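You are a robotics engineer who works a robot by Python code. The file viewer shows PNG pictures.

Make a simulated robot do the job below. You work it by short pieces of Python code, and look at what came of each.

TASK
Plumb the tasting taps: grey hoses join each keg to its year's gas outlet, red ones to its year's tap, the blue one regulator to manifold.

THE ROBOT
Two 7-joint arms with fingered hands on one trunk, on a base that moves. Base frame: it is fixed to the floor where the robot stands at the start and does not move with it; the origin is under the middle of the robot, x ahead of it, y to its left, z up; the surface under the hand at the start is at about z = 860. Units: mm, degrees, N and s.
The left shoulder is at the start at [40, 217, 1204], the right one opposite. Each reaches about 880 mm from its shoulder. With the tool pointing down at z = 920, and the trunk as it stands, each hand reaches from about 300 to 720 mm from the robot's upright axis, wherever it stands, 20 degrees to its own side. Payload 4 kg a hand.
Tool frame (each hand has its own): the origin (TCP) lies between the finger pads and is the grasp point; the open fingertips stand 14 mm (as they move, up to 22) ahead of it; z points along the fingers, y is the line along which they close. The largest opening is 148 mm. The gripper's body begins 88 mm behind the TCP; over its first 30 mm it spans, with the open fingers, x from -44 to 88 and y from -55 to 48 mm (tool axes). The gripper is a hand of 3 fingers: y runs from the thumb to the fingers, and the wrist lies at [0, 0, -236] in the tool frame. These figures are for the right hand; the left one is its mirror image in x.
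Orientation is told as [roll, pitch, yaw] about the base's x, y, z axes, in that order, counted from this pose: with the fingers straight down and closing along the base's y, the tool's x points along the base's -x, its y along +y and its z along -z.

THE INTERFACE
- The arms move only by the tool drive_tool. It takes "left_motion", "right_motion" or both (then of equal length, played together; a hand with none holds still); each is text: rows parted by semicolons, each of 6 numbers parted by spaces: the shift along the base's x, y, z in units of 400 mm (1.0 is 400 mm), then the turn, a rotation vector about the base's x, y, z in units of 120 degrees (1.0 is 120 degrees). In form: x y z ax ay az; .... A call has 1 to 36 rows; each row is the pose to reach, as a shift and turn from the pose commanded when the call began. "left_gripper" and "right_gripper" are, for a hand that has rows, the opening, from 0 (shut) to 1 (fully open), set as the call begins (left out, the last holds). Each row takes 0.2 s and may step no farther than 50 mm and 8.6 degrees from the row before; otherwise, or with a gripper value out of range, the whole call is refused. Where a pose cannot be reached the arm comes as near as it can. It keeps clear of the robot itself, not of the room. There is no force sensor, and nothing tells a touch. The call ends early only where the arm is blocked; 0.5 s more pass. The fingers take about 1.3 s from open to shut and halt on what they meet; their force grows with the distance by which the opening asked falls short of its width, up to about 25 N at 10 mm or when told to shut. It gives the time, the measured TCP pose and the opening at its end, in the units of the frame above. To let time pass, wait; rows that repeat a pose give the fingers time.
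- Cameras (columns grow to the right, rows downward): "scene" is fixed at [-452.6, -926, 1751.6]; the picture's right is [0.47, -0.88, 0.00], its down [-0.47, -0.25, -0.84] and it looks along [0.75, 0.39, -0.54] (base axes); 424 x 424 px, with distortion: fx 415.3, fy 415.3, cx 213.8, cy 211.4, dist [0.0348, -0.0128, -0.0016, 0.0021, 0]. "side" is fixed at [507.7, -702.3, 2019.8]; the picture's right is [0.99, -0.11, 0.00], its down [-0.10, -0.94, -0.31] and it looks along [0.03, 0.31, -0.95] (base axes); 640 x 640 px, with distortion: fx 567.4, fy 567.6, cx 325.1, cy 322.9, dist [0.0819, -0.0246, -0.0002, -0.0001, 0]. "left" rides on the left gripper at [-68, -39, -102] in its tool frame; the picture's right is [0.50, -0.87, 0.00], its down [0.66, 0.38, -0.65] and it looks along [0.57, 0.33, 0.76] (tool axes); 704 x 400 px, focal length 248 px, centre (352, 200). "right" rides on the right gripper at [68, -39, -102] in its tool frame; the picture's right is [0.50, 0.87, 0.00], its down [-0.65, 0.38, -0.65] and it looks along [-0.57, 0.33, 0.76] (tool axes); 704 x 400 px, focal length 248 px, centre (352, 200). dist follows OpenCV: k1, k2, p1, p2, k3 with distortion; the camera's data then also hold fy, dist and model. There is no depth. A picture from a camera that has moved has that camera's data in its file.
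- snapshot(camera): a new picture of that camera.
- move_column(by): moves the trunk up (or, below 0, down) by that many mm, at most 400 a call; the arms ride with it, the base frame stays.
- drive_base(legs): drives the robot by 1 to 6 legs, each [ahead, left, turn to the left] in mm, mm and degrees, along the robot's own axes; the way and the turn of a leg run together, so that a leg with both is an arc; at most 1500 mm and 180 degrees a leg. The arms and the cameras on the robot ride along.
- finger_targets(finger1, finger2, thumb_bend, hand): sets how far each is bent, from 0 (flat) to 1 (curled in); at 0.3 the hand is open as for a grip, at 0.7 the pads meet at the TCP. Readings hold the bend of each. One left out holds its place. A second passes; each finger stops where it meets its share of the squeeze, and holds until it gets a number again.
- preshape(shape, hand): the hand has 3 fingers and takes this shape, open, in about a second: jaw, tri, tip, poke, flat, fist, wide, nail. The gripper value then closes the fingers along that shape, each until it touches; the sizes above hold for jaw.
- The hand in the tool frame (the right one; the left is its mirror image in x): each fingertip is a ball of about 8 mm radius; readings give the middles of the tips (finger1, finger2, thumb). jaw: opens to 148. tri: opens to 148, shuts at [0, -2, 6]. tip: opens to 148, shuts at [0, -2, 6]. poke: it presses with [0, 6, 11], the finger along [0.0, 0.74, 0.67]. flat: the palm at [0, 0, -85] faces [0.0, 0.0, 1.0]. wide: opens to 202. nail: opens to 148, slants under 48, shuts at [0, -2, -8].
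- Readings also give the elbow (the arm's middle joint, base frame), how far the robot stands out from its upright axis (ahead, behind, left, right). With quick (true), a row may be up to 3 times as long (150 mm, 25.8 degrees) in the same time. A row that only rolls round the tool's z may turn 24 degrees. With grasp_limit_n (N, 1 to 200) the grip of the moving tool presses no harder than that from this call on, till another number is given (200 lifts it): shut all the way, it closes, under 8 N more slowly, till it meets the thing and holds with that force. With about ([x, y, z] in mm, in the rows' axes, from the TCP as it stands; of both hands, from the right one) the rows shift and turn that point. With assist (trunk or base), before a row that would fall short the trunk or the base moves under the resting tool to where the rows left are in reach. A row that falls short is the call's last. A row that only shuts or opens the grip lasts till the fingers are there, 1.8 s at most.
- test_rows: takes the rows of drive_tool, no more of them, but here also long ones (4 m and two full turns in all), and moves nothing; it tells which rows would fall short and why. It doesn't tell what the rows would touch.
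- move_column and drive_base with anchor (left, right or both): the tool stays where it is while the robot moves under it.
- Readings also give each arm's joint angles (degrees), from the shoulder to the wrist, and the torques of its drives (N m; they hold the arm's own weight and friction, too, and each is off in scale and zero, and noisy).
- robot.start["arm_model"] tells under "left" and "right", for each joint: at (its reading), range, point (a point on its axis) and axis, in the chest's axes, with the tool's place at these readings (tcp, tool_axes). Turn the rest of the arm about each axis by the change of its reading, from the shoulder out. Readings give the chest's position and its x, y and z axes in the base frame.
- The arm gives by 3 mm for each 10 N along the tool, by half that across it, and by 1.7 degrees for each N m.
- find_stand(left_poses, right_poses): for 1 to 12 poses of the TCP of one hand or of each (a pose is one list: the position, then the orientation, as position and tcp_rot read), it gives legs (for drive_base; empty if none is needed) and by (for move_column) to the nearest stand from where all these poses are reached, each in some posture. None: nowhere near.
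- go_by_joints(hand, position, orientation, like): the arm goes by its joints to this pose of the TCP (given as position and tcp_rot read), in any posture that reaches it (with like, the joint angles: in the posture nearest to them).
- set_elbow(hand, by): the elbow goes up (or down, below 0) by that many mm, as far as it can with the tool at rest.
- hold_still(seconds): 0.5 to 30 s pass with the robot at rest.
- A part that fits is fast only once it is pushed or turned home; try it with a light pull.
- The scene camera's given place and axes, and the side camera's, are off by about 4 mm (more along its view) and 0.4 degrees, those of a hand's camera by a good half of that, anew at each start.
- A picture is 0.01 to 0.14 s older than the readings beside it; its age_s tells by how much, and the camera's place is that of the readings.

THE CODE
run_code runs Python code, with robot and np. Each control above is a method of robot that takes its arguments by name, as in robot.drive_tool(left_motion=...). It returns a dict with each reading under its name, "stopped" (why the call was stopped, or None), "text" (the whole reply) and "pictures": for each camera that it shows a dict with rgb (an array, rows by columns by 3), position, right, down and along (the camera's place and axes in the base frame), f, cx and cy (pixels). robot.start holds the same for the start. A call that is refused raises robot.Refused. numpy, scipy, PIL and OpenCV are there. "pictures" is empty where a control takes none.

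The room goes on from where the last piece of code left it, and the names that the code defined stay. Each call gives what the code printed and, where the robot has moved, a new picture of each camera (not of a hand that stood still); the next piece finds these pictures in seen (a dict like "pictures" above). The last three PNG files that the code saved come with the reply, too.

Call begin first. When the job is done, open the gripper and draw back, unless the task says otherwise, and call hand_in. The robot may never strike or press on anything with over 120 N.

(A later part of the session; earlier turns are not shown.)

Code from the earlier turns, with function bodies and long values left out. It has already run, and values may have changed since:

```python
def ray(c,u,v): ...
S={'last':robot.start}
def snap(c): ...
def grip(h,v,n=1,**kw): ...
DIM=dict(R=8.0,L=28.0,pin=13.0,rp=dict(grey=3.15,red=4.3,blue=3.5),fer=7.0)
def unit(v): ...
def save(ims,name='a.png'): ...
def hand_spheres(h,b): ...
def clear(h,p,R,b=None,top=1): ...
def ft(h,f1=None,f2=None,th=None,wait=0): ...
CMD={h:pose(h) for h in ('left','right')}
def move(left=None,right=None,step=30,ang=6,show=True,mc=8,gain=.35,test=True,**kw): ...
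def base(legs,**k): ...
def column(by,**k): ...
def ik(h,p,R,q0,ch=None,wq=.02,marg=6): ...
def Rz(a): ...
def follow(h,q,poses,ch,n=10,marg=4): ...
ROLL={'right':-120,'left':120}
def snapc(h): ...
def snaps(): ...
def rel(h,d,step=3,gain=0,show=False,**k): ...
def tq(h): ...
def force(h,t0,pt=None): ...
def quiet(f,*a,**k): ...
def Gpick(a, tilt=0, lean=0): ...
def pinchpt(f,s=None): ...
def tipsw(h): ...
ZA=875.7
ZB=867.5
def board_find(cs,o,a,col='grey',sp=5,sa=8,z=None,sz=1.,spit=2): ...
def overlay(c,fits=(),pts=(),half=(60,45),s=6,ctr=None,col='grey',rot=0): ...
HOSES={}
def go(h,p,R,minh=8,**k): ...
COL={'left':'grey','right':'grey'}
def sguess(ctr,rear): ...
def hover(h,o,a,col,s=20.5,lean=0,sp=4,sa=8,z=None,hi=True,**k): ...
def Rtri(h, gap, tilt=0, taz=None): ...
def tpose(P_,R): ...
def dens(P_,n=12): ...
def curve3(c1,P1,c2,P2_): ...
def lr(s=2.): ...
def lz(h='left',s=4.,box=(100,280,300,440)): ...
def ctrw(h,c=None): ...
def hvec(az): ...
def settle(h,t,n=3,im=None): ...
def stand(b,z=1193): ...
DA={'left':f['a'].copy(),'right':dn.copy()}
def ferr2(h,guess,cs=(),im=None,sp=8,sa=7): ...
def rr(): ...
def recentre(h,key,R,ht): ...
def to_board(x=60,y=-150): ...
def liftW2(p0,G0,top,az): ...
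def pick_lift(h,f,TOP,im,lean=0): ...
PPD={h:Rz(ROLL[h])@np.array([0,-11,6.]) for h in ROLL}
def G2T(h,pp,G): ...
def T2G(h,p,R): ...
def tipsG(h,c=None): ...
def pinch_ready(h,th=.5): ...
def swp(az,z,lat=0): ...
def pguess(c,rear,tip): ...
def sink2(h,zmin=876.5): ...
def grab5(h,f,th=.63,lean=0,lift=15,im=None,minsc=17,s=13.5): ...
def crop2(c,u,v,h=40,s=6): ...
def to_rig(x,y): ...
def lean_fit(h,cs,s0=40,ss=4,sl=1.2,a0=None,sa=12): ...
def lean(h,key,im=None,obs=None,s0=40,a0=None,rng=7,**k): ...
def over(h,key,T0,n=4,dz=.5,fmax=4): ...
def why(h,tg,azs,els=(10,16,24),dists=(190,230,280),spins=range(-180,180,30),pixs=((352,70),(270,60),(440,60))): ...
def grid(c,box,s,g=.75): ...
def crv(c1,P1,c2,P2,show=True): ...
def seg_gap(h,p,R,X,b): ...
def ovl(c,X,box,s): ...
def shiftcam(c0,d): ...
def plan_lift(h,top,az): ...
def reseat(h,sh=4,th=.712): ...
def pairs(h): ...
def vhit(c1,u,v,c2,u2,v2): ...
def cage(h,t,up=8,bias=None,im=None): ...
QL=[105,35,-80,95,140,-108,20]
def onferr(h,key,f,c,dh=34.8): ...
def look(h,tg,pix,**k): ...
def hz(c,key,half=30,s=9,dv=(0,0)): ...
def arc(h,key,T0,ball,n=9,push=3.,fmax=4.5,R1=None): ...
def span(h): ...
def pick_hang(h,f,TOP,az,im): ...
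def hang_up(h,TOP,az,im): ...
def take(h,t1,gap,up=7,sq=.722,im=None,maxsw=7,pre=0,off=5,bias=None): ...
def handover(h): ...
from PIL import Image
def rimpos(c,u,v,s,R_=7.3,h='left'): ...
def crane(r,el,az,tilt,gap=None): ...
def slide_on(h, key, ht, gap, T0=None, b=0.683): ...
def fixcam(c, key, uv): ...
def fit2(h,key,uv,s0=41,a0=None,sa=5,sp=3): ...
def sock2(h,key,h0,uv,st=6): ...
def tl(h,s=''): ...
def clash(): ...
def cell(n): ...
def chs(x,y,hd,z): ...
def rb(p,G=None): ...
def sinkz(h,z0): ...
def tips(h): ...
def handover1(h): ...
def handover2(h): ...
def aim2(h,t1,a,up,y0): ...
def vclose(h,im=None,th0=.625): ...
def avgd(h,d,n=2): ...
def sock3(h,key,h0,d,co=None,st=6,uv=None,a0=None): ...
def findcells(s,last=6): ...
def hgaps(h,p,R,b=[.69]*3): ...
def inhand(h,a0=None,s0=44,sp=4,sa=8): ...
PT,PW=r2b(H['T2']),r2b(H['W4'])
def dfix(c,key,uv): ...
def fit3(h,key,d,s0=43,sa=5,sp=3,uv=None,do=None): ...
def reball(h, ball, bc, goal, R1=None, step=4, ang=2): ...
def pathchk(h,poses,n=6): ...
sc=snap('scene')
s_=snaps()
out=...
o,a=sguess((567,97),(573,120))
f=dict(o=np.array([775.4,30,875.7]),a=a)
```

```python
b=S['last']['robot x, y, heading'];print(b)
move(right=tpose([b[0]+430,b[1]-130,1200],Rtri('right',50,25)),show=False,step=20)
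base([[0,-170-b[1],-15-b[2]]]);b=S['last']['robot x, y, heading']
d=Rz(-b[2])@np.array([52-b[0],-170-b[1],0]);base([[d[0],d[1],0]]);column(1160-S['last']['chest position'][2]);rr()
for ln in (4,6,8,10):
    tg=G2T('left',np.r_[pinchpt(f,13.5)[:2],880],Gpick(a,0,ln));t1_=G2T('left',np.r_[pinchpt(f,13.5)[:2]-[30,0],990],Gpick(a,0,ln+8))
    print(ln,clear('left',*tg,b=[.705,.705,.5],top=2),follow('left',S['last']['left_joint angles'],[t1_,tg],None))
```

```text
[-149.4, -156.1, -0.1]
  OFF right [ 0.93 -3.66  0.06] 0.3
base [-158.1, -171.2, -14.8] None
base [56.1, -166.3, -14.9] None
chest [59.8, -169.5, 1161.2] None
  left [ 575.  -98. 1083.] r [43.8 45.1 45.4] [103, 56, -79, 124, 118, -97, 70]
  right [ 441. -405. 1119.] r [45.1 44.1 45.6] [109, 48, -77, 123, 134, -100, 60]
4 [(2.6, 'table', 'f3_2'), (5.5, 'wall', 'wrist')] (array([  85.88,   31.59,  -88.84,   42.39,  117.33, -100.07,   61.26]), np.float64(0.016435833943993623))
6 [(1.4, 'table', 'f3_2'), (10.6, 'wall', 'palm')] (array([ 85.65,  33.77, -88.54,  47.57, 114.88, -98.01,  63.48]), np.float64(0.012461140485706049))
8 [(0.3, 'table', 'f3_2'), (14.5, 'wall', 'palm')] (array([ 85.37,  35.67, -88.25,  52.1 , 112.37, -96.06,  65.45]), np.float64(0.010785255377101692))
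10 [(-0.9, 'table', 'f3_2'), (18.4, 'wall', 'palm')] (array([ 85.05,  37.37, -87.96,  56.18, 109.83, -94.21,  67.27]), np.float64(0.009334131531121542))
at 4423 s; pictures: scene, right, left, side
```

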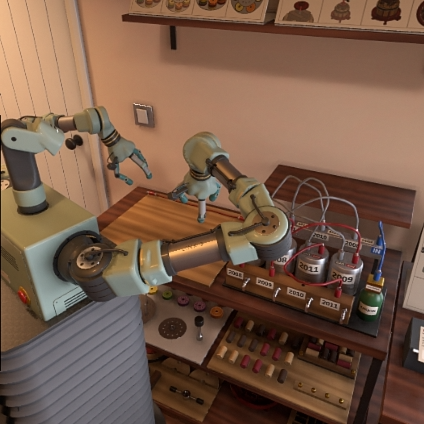

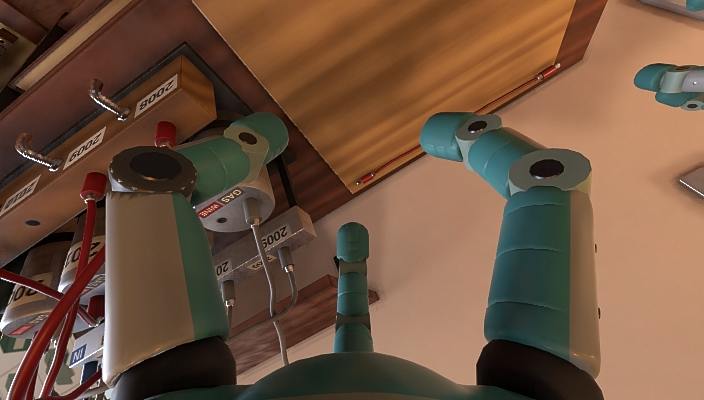

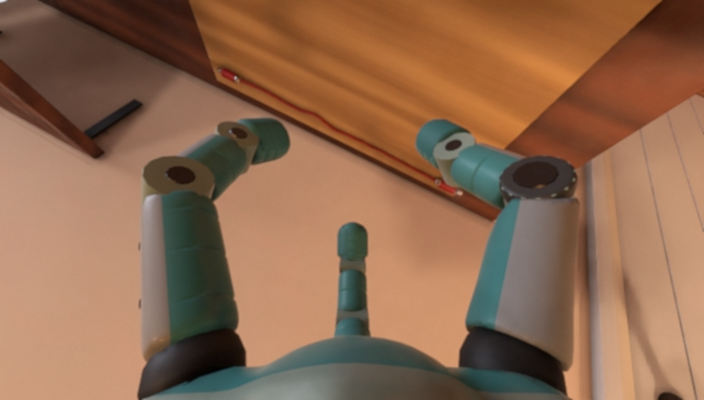

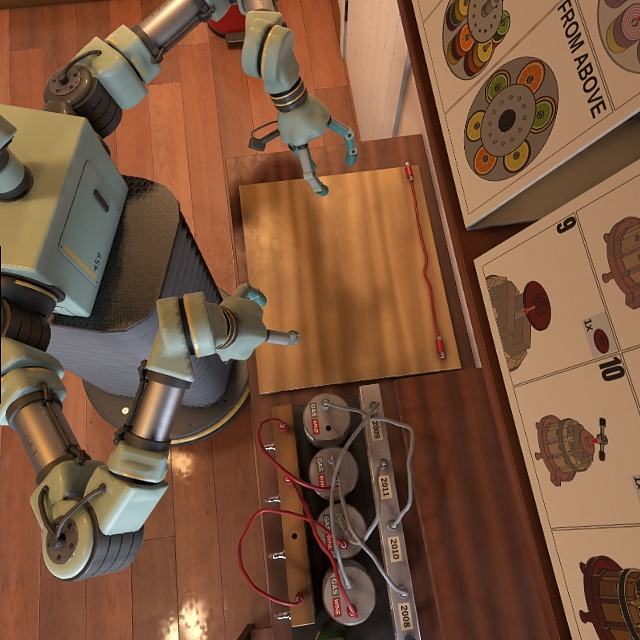

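```python
sc=snap('scene')
def onwall(c,u,v):
    o,d=ray(c,u,v);n=np.array([1,.031,0]);t=(852-.031*507-o@n)/(d@n);return o+d*t
for uv in ((143,114),(133,103),(154,127)): print(onwall(sc,*uv))
pinch_ready('left')
COL['left']='red';DIM['R']=8.0
go('left',*G2T('left',[720,15,1000],Gpick(a,0,15)))
c=snapc('left');cr=snapc('right');save([grid(sc,(85,145,115,175),7),c['rgb']],'/tmp/a.png')
```

```text
[ 833.99   73.93 1188.83]
[ 832.65  117.09 1226.82]
[ 835.46   26.47 1142.9 ]
  OFF left [ 3.16  2.3  -1.33] 0.2
at 4430 s; pictures: scene, left, side, a.png
```

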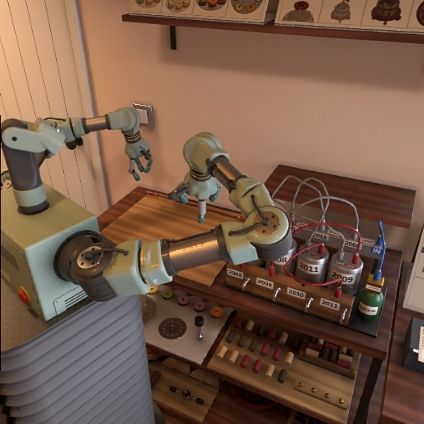

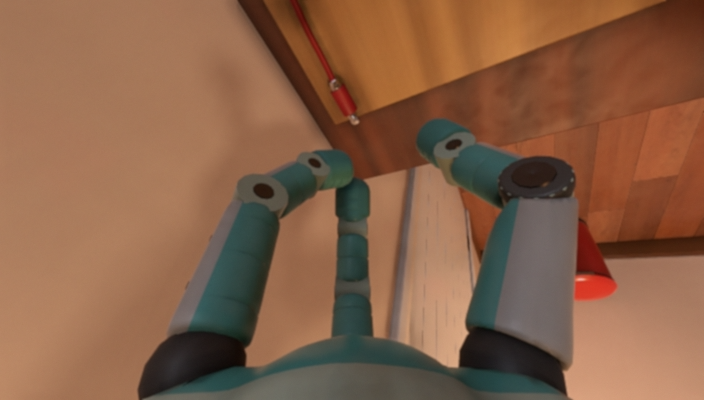

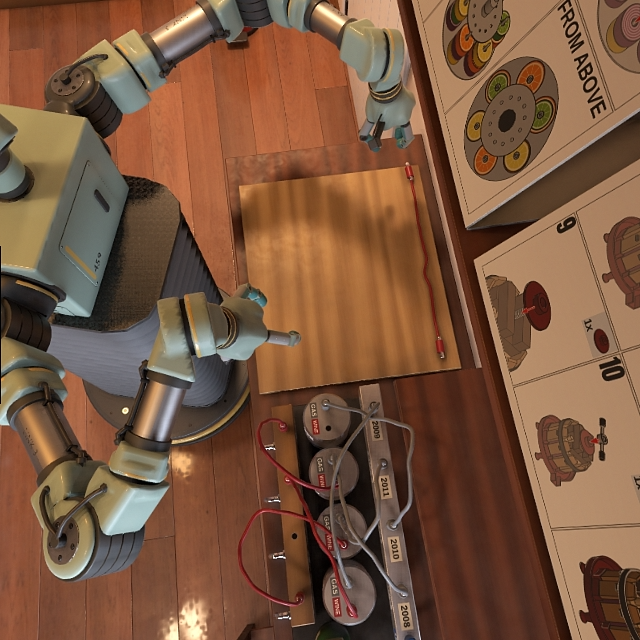

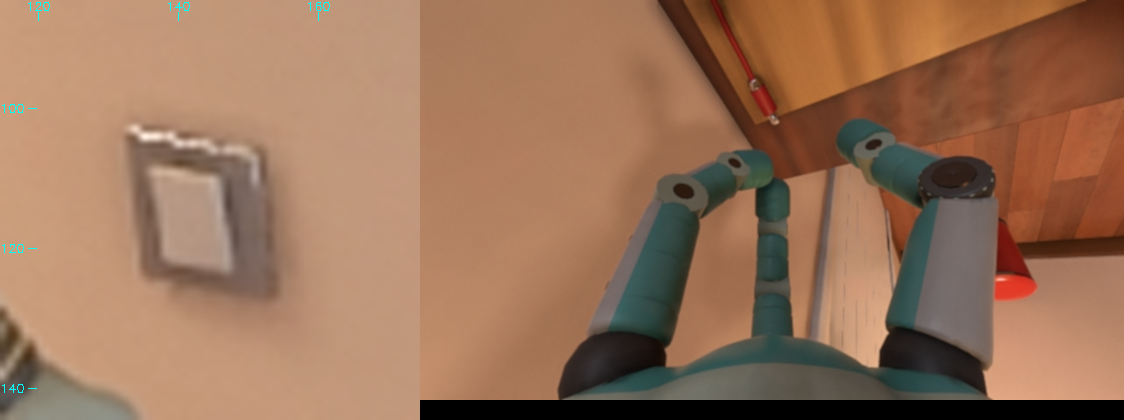

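```python
h='left'
ft(h,.45,.45,1.0,wait=.5);ft(h,.69,.69,None,wait=.5);print(tips(h),S['last']['left_bend'])
c=snapc(h);f=board_find([c],f['o'],f['a'],'red',sp=6,sa=8);print(f['o'],f['a'],f['sc'])
GH=Gpick(f['a'],0,15)
def hookpose(p):
    _,R=G2T(h,p,GH);t=np.array(S['last']['left_fingertips'])[:2].mean(0);return np.array(p,float)-R@t,R
tg=hookpose(np.r_[pinchpt(f,16.5)[:2]+[20,0],905]);print(clear(h,*tg,top=3),tg[0]-tg[1][:,2]*240)
save(overlay(c,[f],half=(40,40),s=6,col='red'),'/tmp/a.png')
```

```text
[[-8.8, 4.7, 6.4], [8.9, 5.3, 6.6], [0.0, 28.0, -38.2]] [0.69, 0.69, 1.0]
[774.64  30.98 875.73] [-0.06  1.    0.01] 34.26822032640201
[(23.0, 'wall', 'f3_2'), (29.9, 'table', 'f2_2'), (343.2, 'upper', 'wrist')] [ 727.05   14.15 1141.81]
at 4434 s; pictures: scene, side, a.png
```

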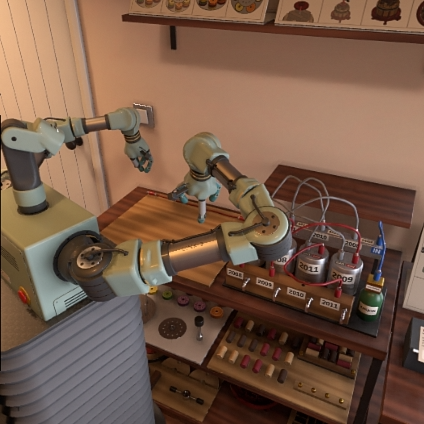

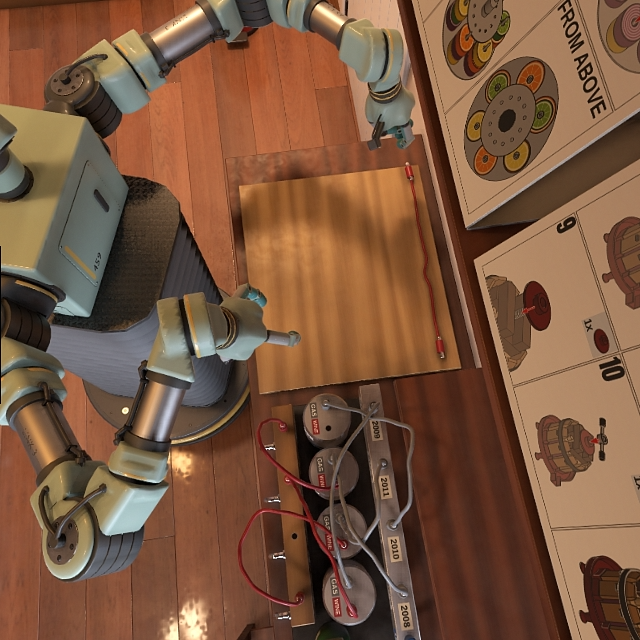

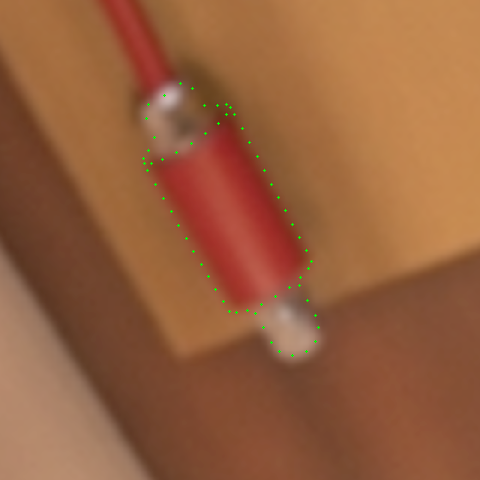

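```python
move(left=hookpose([765,15,915]),step=12,show=False)
move(left=tg,step=8,show=False)
c=snapc(h);f=board_find([c],f['o'],f['a'],'red',sp=4,sa=5);print(f['o'],f['a'],f['sc'],tipsw(h))
tw=np.array(c['tips'])[:2]@c['tR'].T+c['tp'];print(tw,pinchpt(f,16.5))
save(overlay(c,[f],pts=list(tw*[1,1,0]+[0,0,ZA]),half=(60,50),s=5,col='red'),'/tmp/a.png')
```

```text
[773.81  32.09 875.57] [-0.08  1.    0.  ] 27.081596925355797 [[795.55   5.31 906.65]
 [795.    22.29 905.53]
 [803.92  15.3  957.71]]
[[795.89   5.59 906.84]
 [795.34  22.57 905.72]] [775.09  15.64 875.49]
at 4438 s; pictures: scene, left, side, a.png
```

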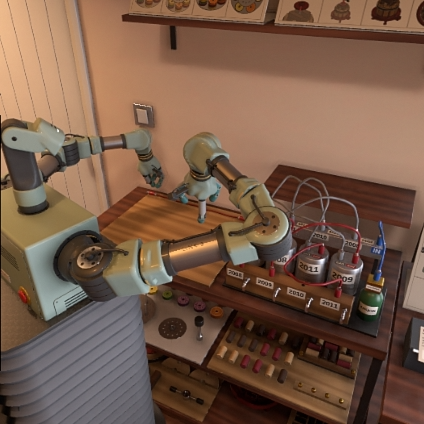

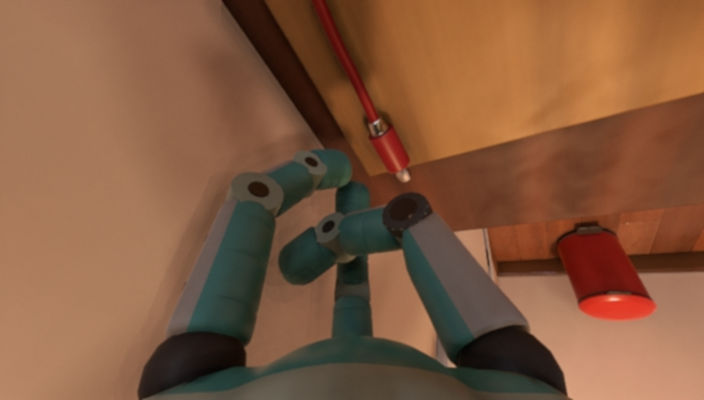

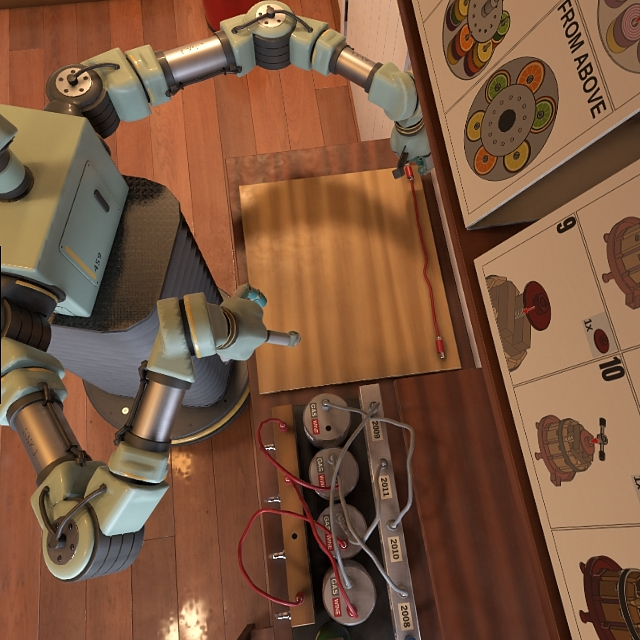

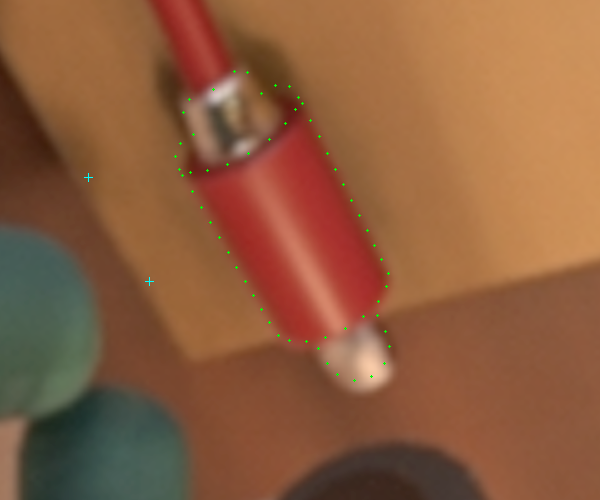

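```python
zf=lambda:tipsw('left')[:2,2].mean()
quiet(rel,h,[-1,2.5,-(zf()-886)],step=5);T00=tq(h)
for i in range(3):
    quiet(rel,h,[0,0,-min(2.5,zf()-880.3)],step=2);print(round(zf(),1),force(h,T00).round(1))
for i in range(4):
    quiet(rel,h,[-10,-1.5,880.3-zf()],step=2.5);print(tipsw(h)[:2].mean(0).round(1),force(h,T00).round(1))
save(lz(h,s=3,box=(80,260,290,450)),'/tmp/a.png')
```

```text
883.0 [ 0.2 -0.  -0.4]
879.8 [ 0.2 -0.1  0. ]
879.8 [ 0.9 -0.3 -1. ]
[784.2  15.7 881.8] [-0.3  0.1  0.7]
[775.4  14.7 879.2] [-0.1  0.2  0.6]
[763.   12.7 880.9] [ 0.9 -0.3 -0.5]
[754.6  11.3 880.9] [ 0.2 -0.1  0.2]
[[-8, 5, 6], [9, 5, 7], [0, 29, -41]]
at 4447 s; pictures: scene, left, side, a.png
```

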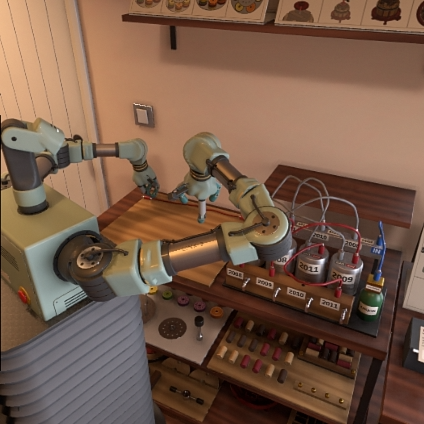

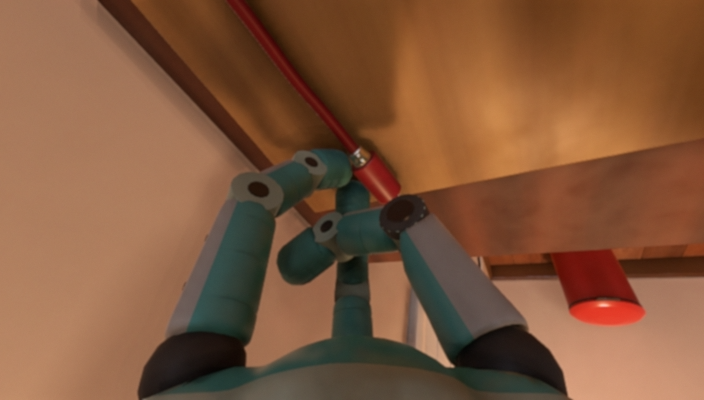

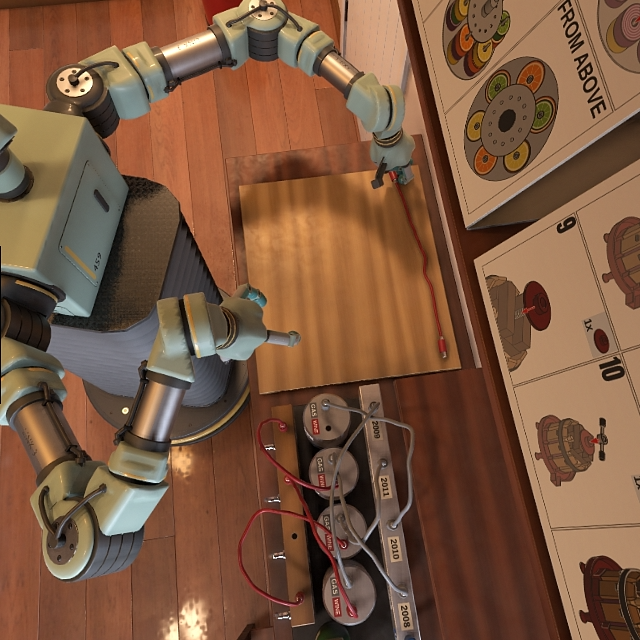

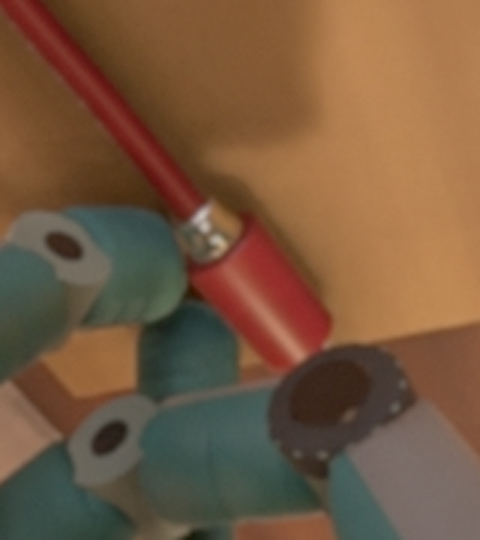

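```python
for i in range(4):
    quiet(rel,h,[-20,-5,880.3-zf()],step=3);print(tipsw(h)[:2].mean(0).round(1),force(h,T00).round(1))
quiet(rel,h,[5,0,0],step=3);quiet(rel,h,[0,0,40],step=8)
c=snapc(h);save([c['rgb']],'/tmp/a.png')
```

```text
[733.6   5.3 878.5] [ 0.8 -0.3 -0.3]
[712.6  -0.3 882.1] [ 0.2 -0.3  0.5]
[692.6  -3.5 879.3] [-0.  -0.2  1.1]
[672.9  -8.3 881.1] [-0.1 -0.   1.2]
at 4458 s; pictures: scene, left, side, a.png
```

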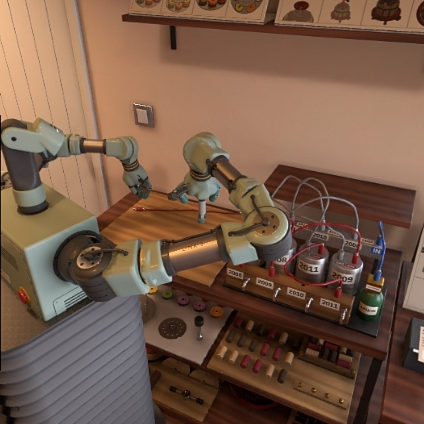

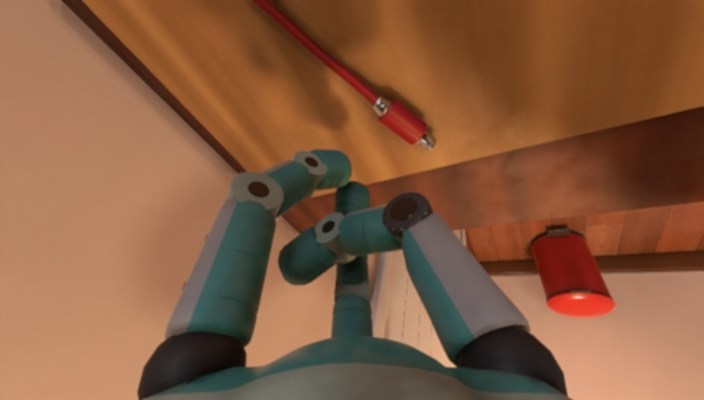

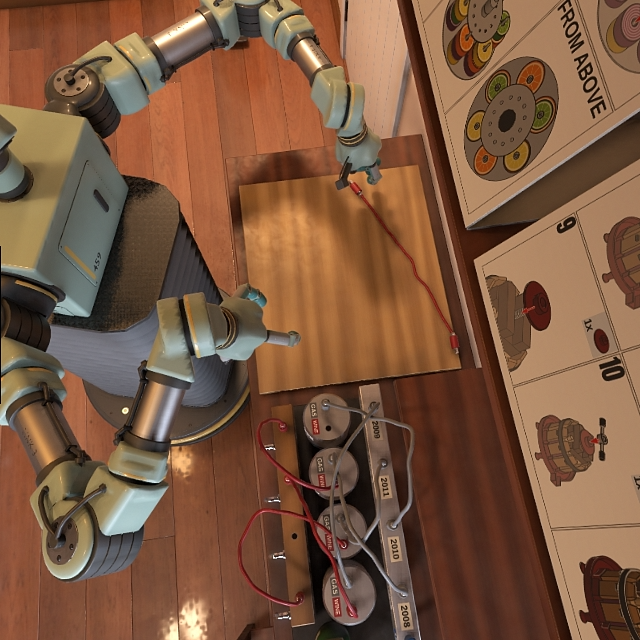

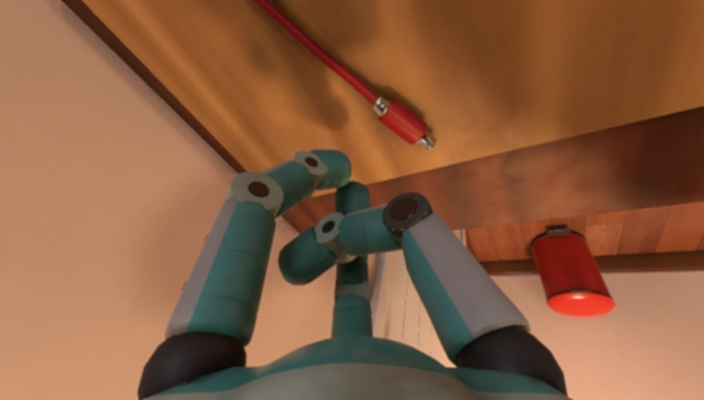

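```python
move(left=(CMD[h][0]+[-70,0,110],None),step=15,show=False)
ft(h,.4,.4,None);ft(h,None,None,.45,wait=.5);pinch_ready('left');print(tips(h))
column(1190-S['last']['chest position'][2])
b=S['last']['robot x, y, heading'];d=Rz(-b[2])@np.array([0-b[0],-150-b[1],0]);base([[d[0],d[1],0]])
b=S['last']['robot x, y, heading'];base([[0,0,-b[2]]])
b=S['last']['robot x, y, heading'];base([[30-b[0],-150-b[1],-b[2]]]);rr()
S['side']=snaps();Image.fromarray(S['side']['rgb'][140:400,220:480]).resize((780,780),Image.LANCZOS).save('/tmp/a.png')
```

```text
[[-8.2, 3.6, 6.1], [7.7, 3.7, 5.9], [-0.4, -45.2, 5.4]]
chest [59.7, -169.6, 1185.1] None
base [-0.9, -157.3, -15.0] None
base [-2.6, -156.4, 0.5] None
base [31.6, -143.4, -0.1] None
  left [ 524.  146. 1057.] r [ 9.   8.5 45.2] [110, 56, -96, 115, 126, -110, 112]
  right [ 466. -280. 1145.] r [45.1 44.1 45.6] [109, 48, -77, 123, 135, -100, 60]
at 4474 s; pictures: scene, right, left, side, a.png
```

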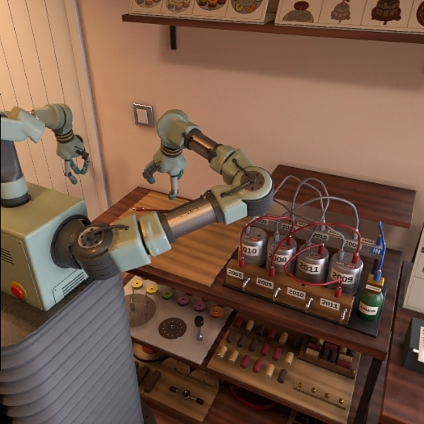

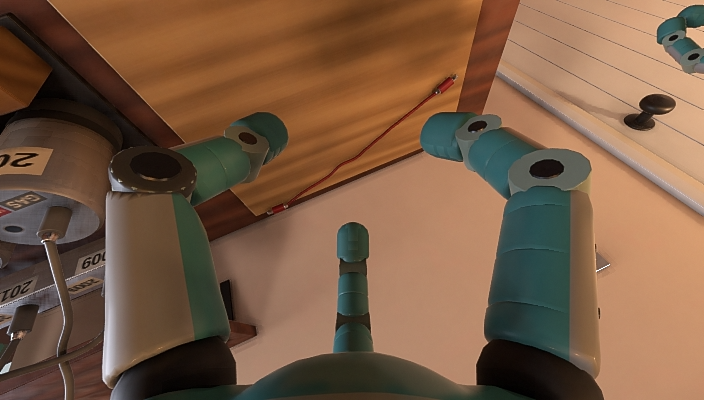

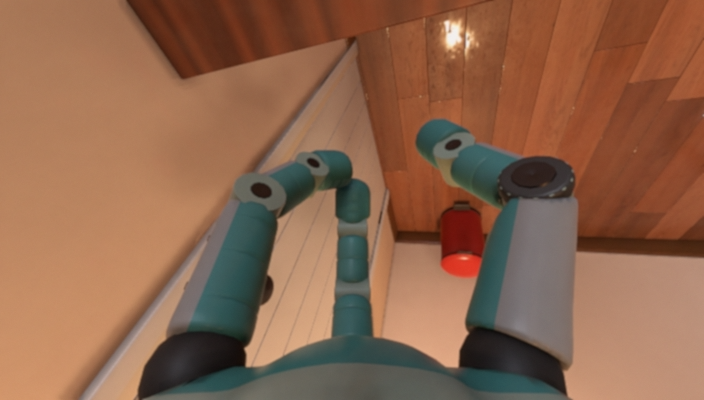

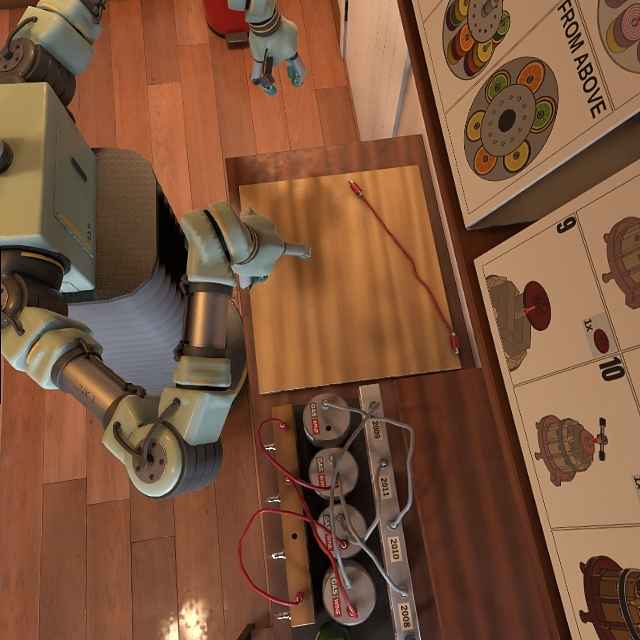

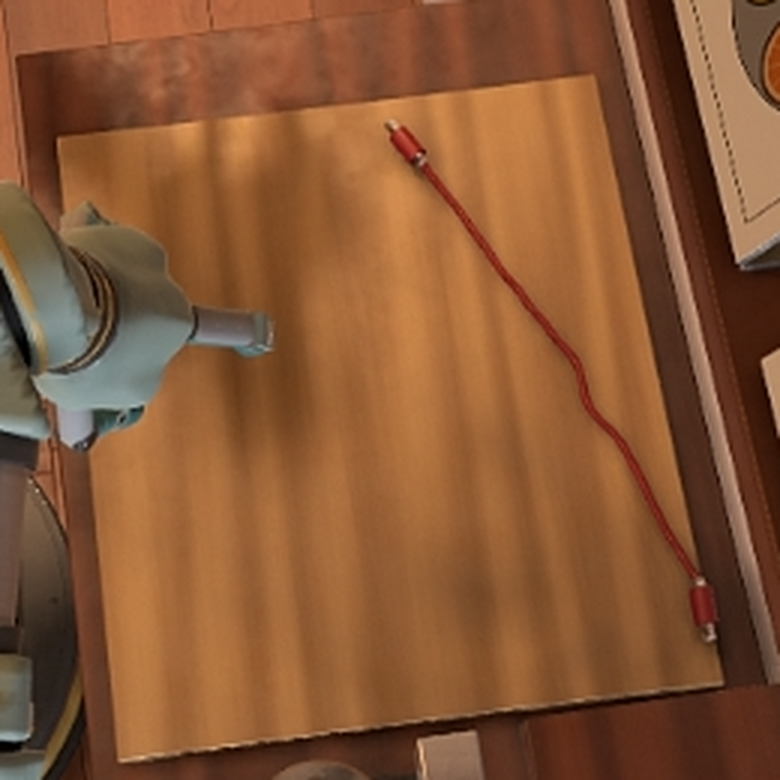

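```python
DIM['R']=8.0
move(right=tpose([530,-330,1120],Rtri('right',65,32)),show=False,step=20);grip('right',.5)
o,a=sguess((406,143),(421,162));print(o,a)
c,f=hover('left',o,a,'red',s=13.5,sp=5)
save(overlay(c,[f],half=(60,50),s=5,col='red'),'/tmp/a.png');rr()
```

```text
[641.9    8.63 875.7 ] [-0.48  0.88  0.  ]
left hover [640.33   2.31 875.57] [-0.51  0.86  0.03] 32.8
  left [658.   3. 905.] r [ 9.   8.5 45.2] [90, 20, -98, 62, 124, -99, 101]
  right [ 529. -332. 1119.] r [45.1 44.1 45.6] [94, 54, -68, 109, 135, -97, 22]
at 4480 s; pictures: scene, right, left, side, a.png
```

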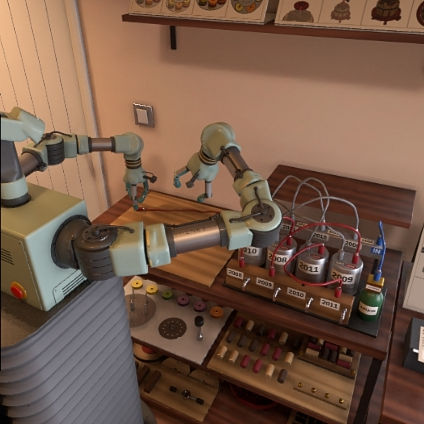

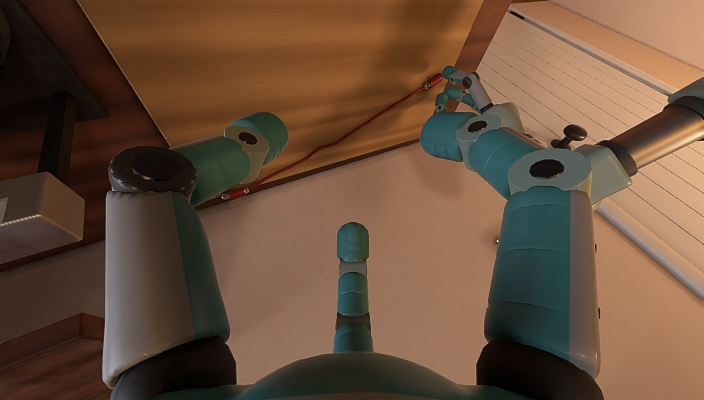

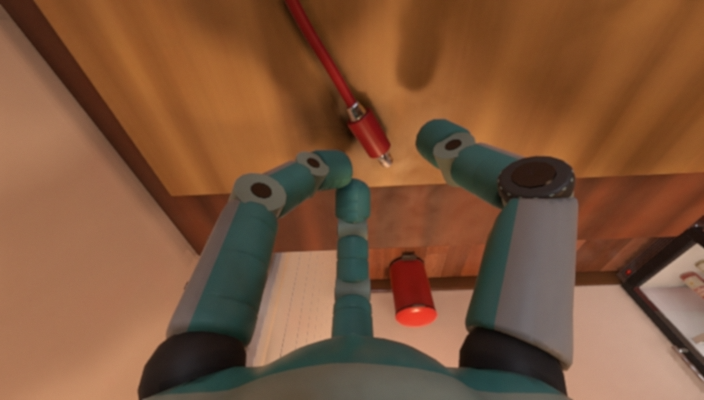

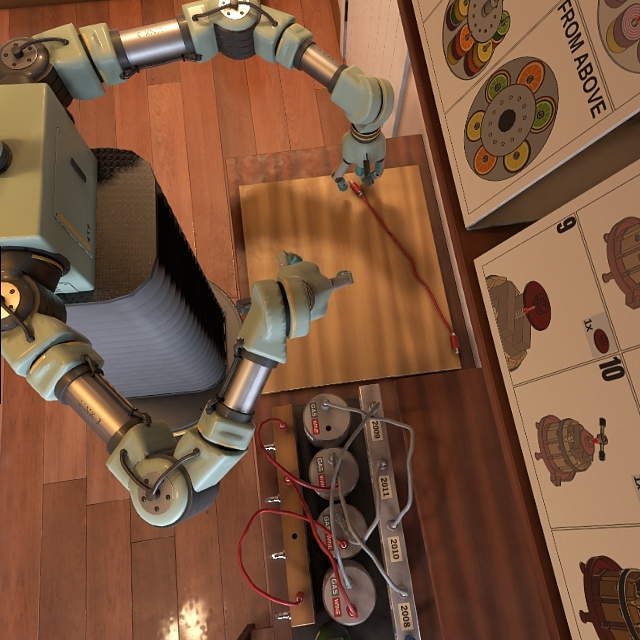

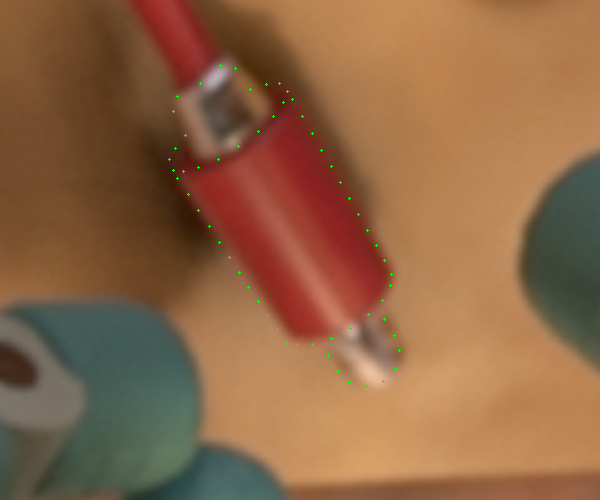

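```python
im=[];grab5('left',f,th=.645,im=im);print(span('left'))
if 25<span('left')<30:
    quiet(rel,'left',[-45,55,10],step=5);print(span('left'))
    t1=hang_up('left',[605,-170,1365],-25,im)
    t1,sw=settle('right',t1,3,im);print(t1,sw)
save(im,'/tmp/a.png')
```

```text
left low [ 0.81 13.94 24.13] [ 0.04  1.   -0.02] 34.3
  sink [880.8 880.9 880.4 880.3 877.3 877.1 876.9 878.2] [0.4 0.3 0.7 0.4 0.3 2.3 2.2]
 shut [[-7.6, 8.5, 6.9], [8.1, 8.2, 7.0], [0.5, -18.6, 6.1]] span 27.0
 lift [[-8.1, 2.3, 5.4], [7.5, 2.1, 6.3], [-0.3, -23.6, 4.7]] span 25.8
25.8
25.8
(array([ 134.,   24., -107.,  119.,   48.,  -71.,   37.]), np.float64(0.0), [160, 138, 136, 179])
 up [[-6.4, 2.4, 6.6], [7.5, 2.1, 6.3], [-0.3, -23.6, 4.7]] span 25.9
  top [ 615.5 -159.4  956.9] tool [ 6.5 47.8 49.8] a [-0.08 -0.07 -0.99] sc 40 t 4512.0
  top [ 616.3 -158.7  956.3] tool [ 6.1 48.3 50.9] a [-0.09 -0.07 -0.99] sc 41 t 4512.0
  top [ 616.3 -158.6  956.2] tool [ 6.1 48.3 51. ] a [-0.09 -0.08 -0.99] sc 41 t 4512.5
  top [ 616.3 -158.6  956.2] tool [ 6.1 48.3 51. ] a [-0.09 -0.07 -0.99] sc 41 t 4513.0
[ 616.3  -158.66  956.23] [0.06 0.1  0.06]
at 4513 s; pictures: scene, right, left, side, a.png
```

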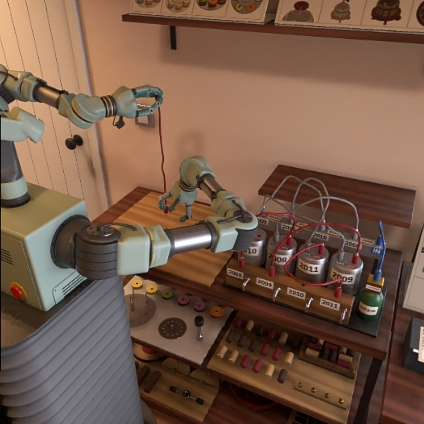

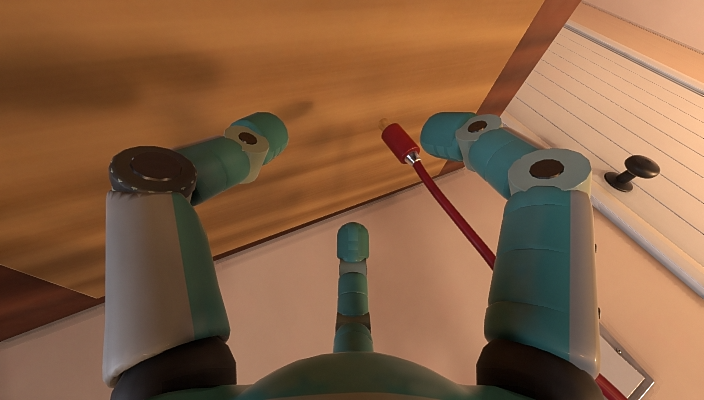

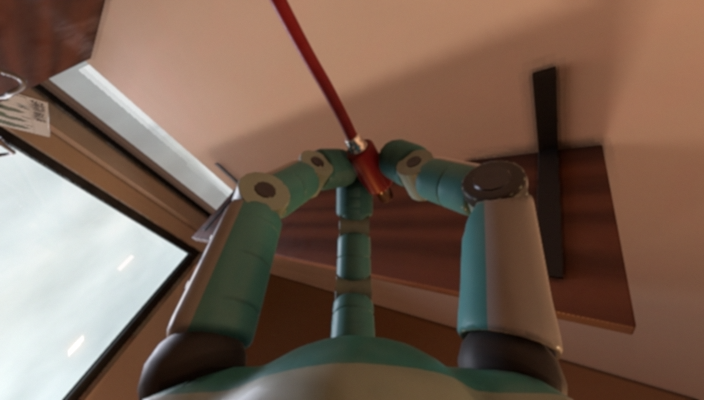

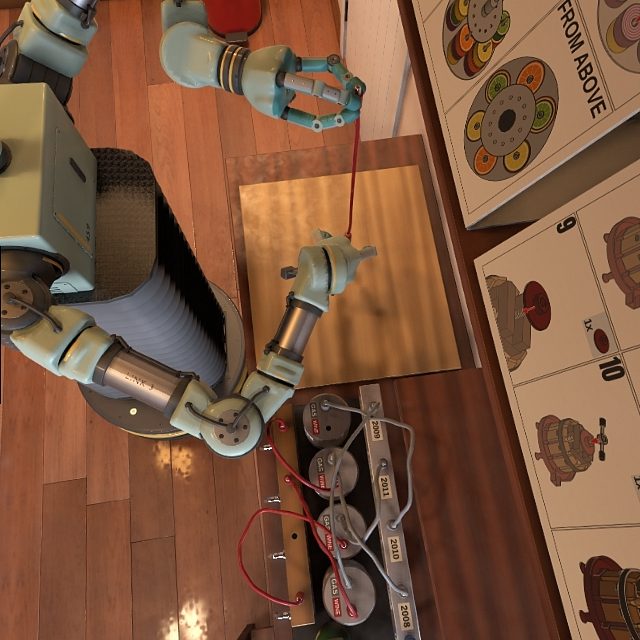

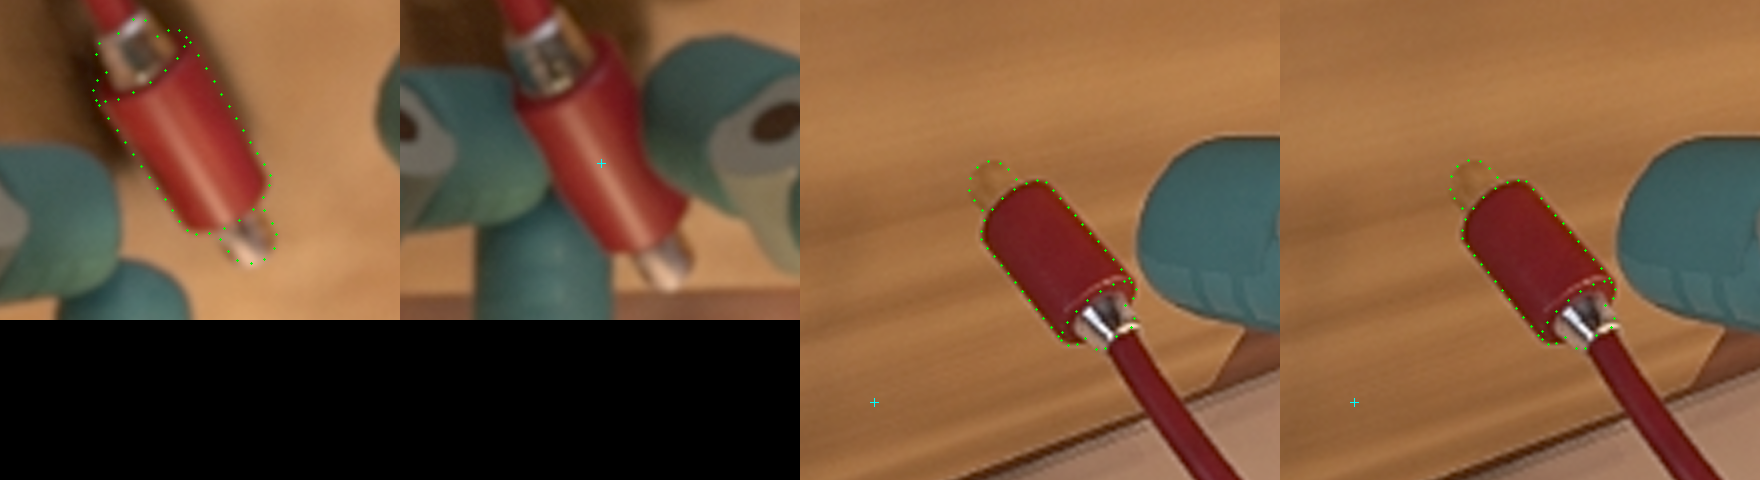

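```python
h='right';DIM['R']=7.6
c1=snapc(h);RR=CMD[h][1];t1=t1+unit(c1['position']-t1)*7
move(right=tpose(t1-hvec(65)*30+[0,0,8]+hvec(155)*12,RR),step=8,show=False)
c2=snapc(h)
im=[];t1,f,c=ferr2(h,t1,cs=[c1],sp=4,sa=3,im=im)
move(right=tpose(aim2(h,t1,DA[h],8,-2.5),RR),step=5,show=False)
t1,f,c=ferr2(h,t1,cs=[c1,c2],sp=2,sa=3,im=im)
d=aim2(h,t1,DA[h],8.5,-2.5)-ctrw(h);print(d);quiet(rel,h,d,step=2)
ft(h,.6,.6,.6);im.append(lz(h,s=3,box=(100,260,290,420)));save(im,'/tmp/a.png')
```

```text
top [ 612.  -162.8  959.6] tool [-11.2  22.7  28.2] a [-0.05 -0.04 -1.  ] sc 40 t 4514.5
  top [ 610.6 -164.   960.6] tool [ 0.9 -7.3 10.6] a [-0.05 -0.03 -1.  ] sc 40 t 4516.6
[-1.81 -1.12  2.1 ]
[[23, 14, 6], [-24, 13, 6], [0, -27, 6]]
at 4519 s; pictures: scene, right, side, a.png
```

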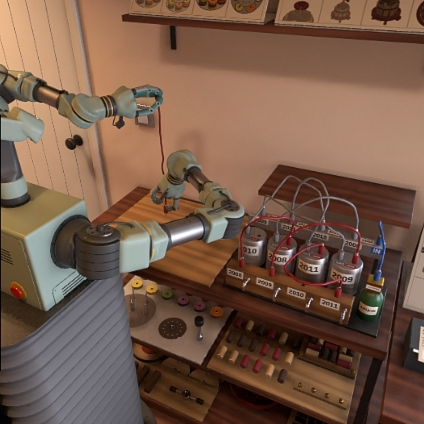

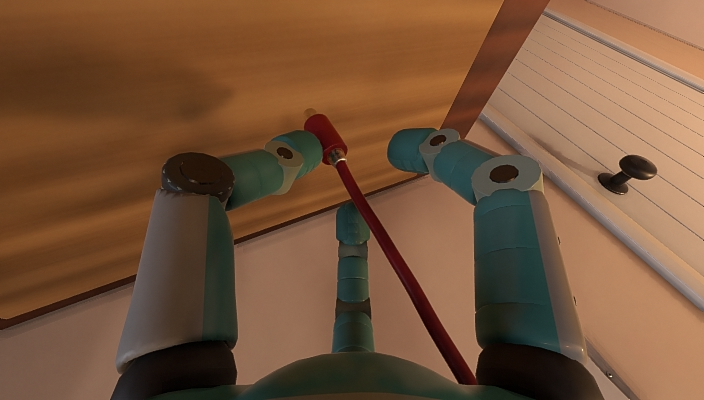

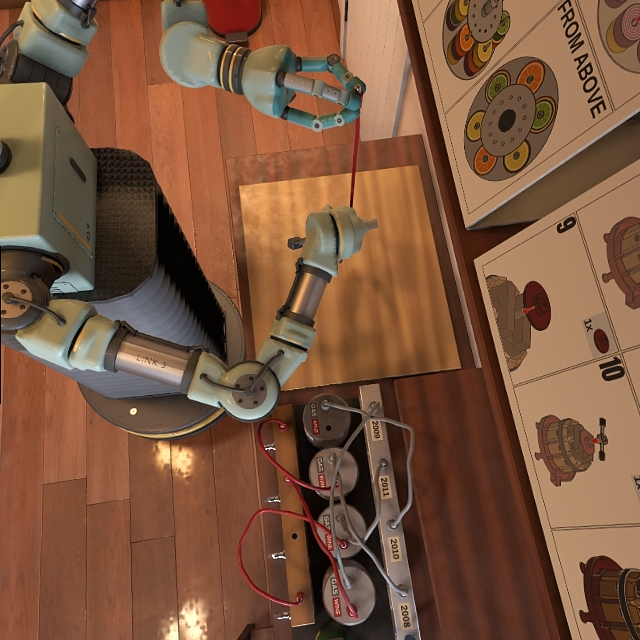

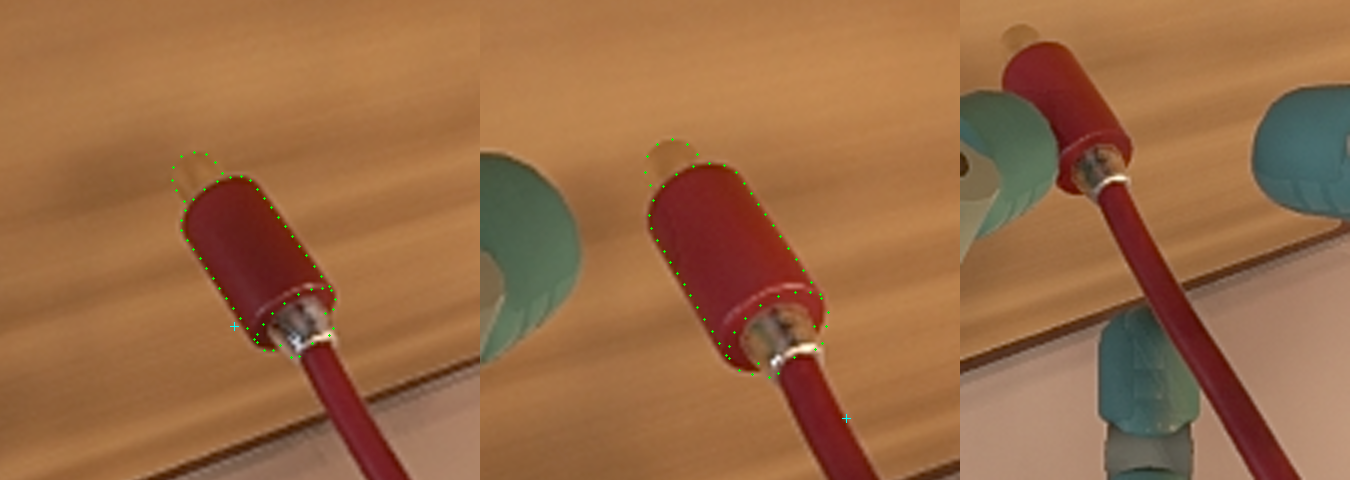

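```python
im=[];ok=vclose(h,im)
if ok: ft(h,None,None,.705);print(pairs(h),tips(h));im.append(lz(h,s=2.2,box=(100,260,290,420)))
save(im,'/tmp/a.png');print(ok)
```

```text
[[14, 9, 6], [-14, 8, 6], [0, -23, 6]]
[13.8, 27.0, 26.3] [[7.6, 3.0, 5.1], [-6.2, 2.6, 5.8], [0.2, -22.9, 6.2]]
[[8, 3, 5], [-6, 3, 6], [0, -23, 6]]
   [11.8, 19.8, 19.2] [[6.4, 4.1, 5.1], [-5.4, 4.2, 4.7], [-0.8, -14.3, 6.6]]
[[6, 4, 5], [-5, 4, 5], [-1, -14, 7]]
[13.0, 20.3, 19.0] [[7.6, 4.9, 5.2], [-5.4, 4.2, 4.7], [-0.1, -13.7, 8.0]]
[[8, 5, 5], [-5, 4, 5], [0, -14, 8]]
True
at 4525 s; pictures: scene, right, side, a.png
```

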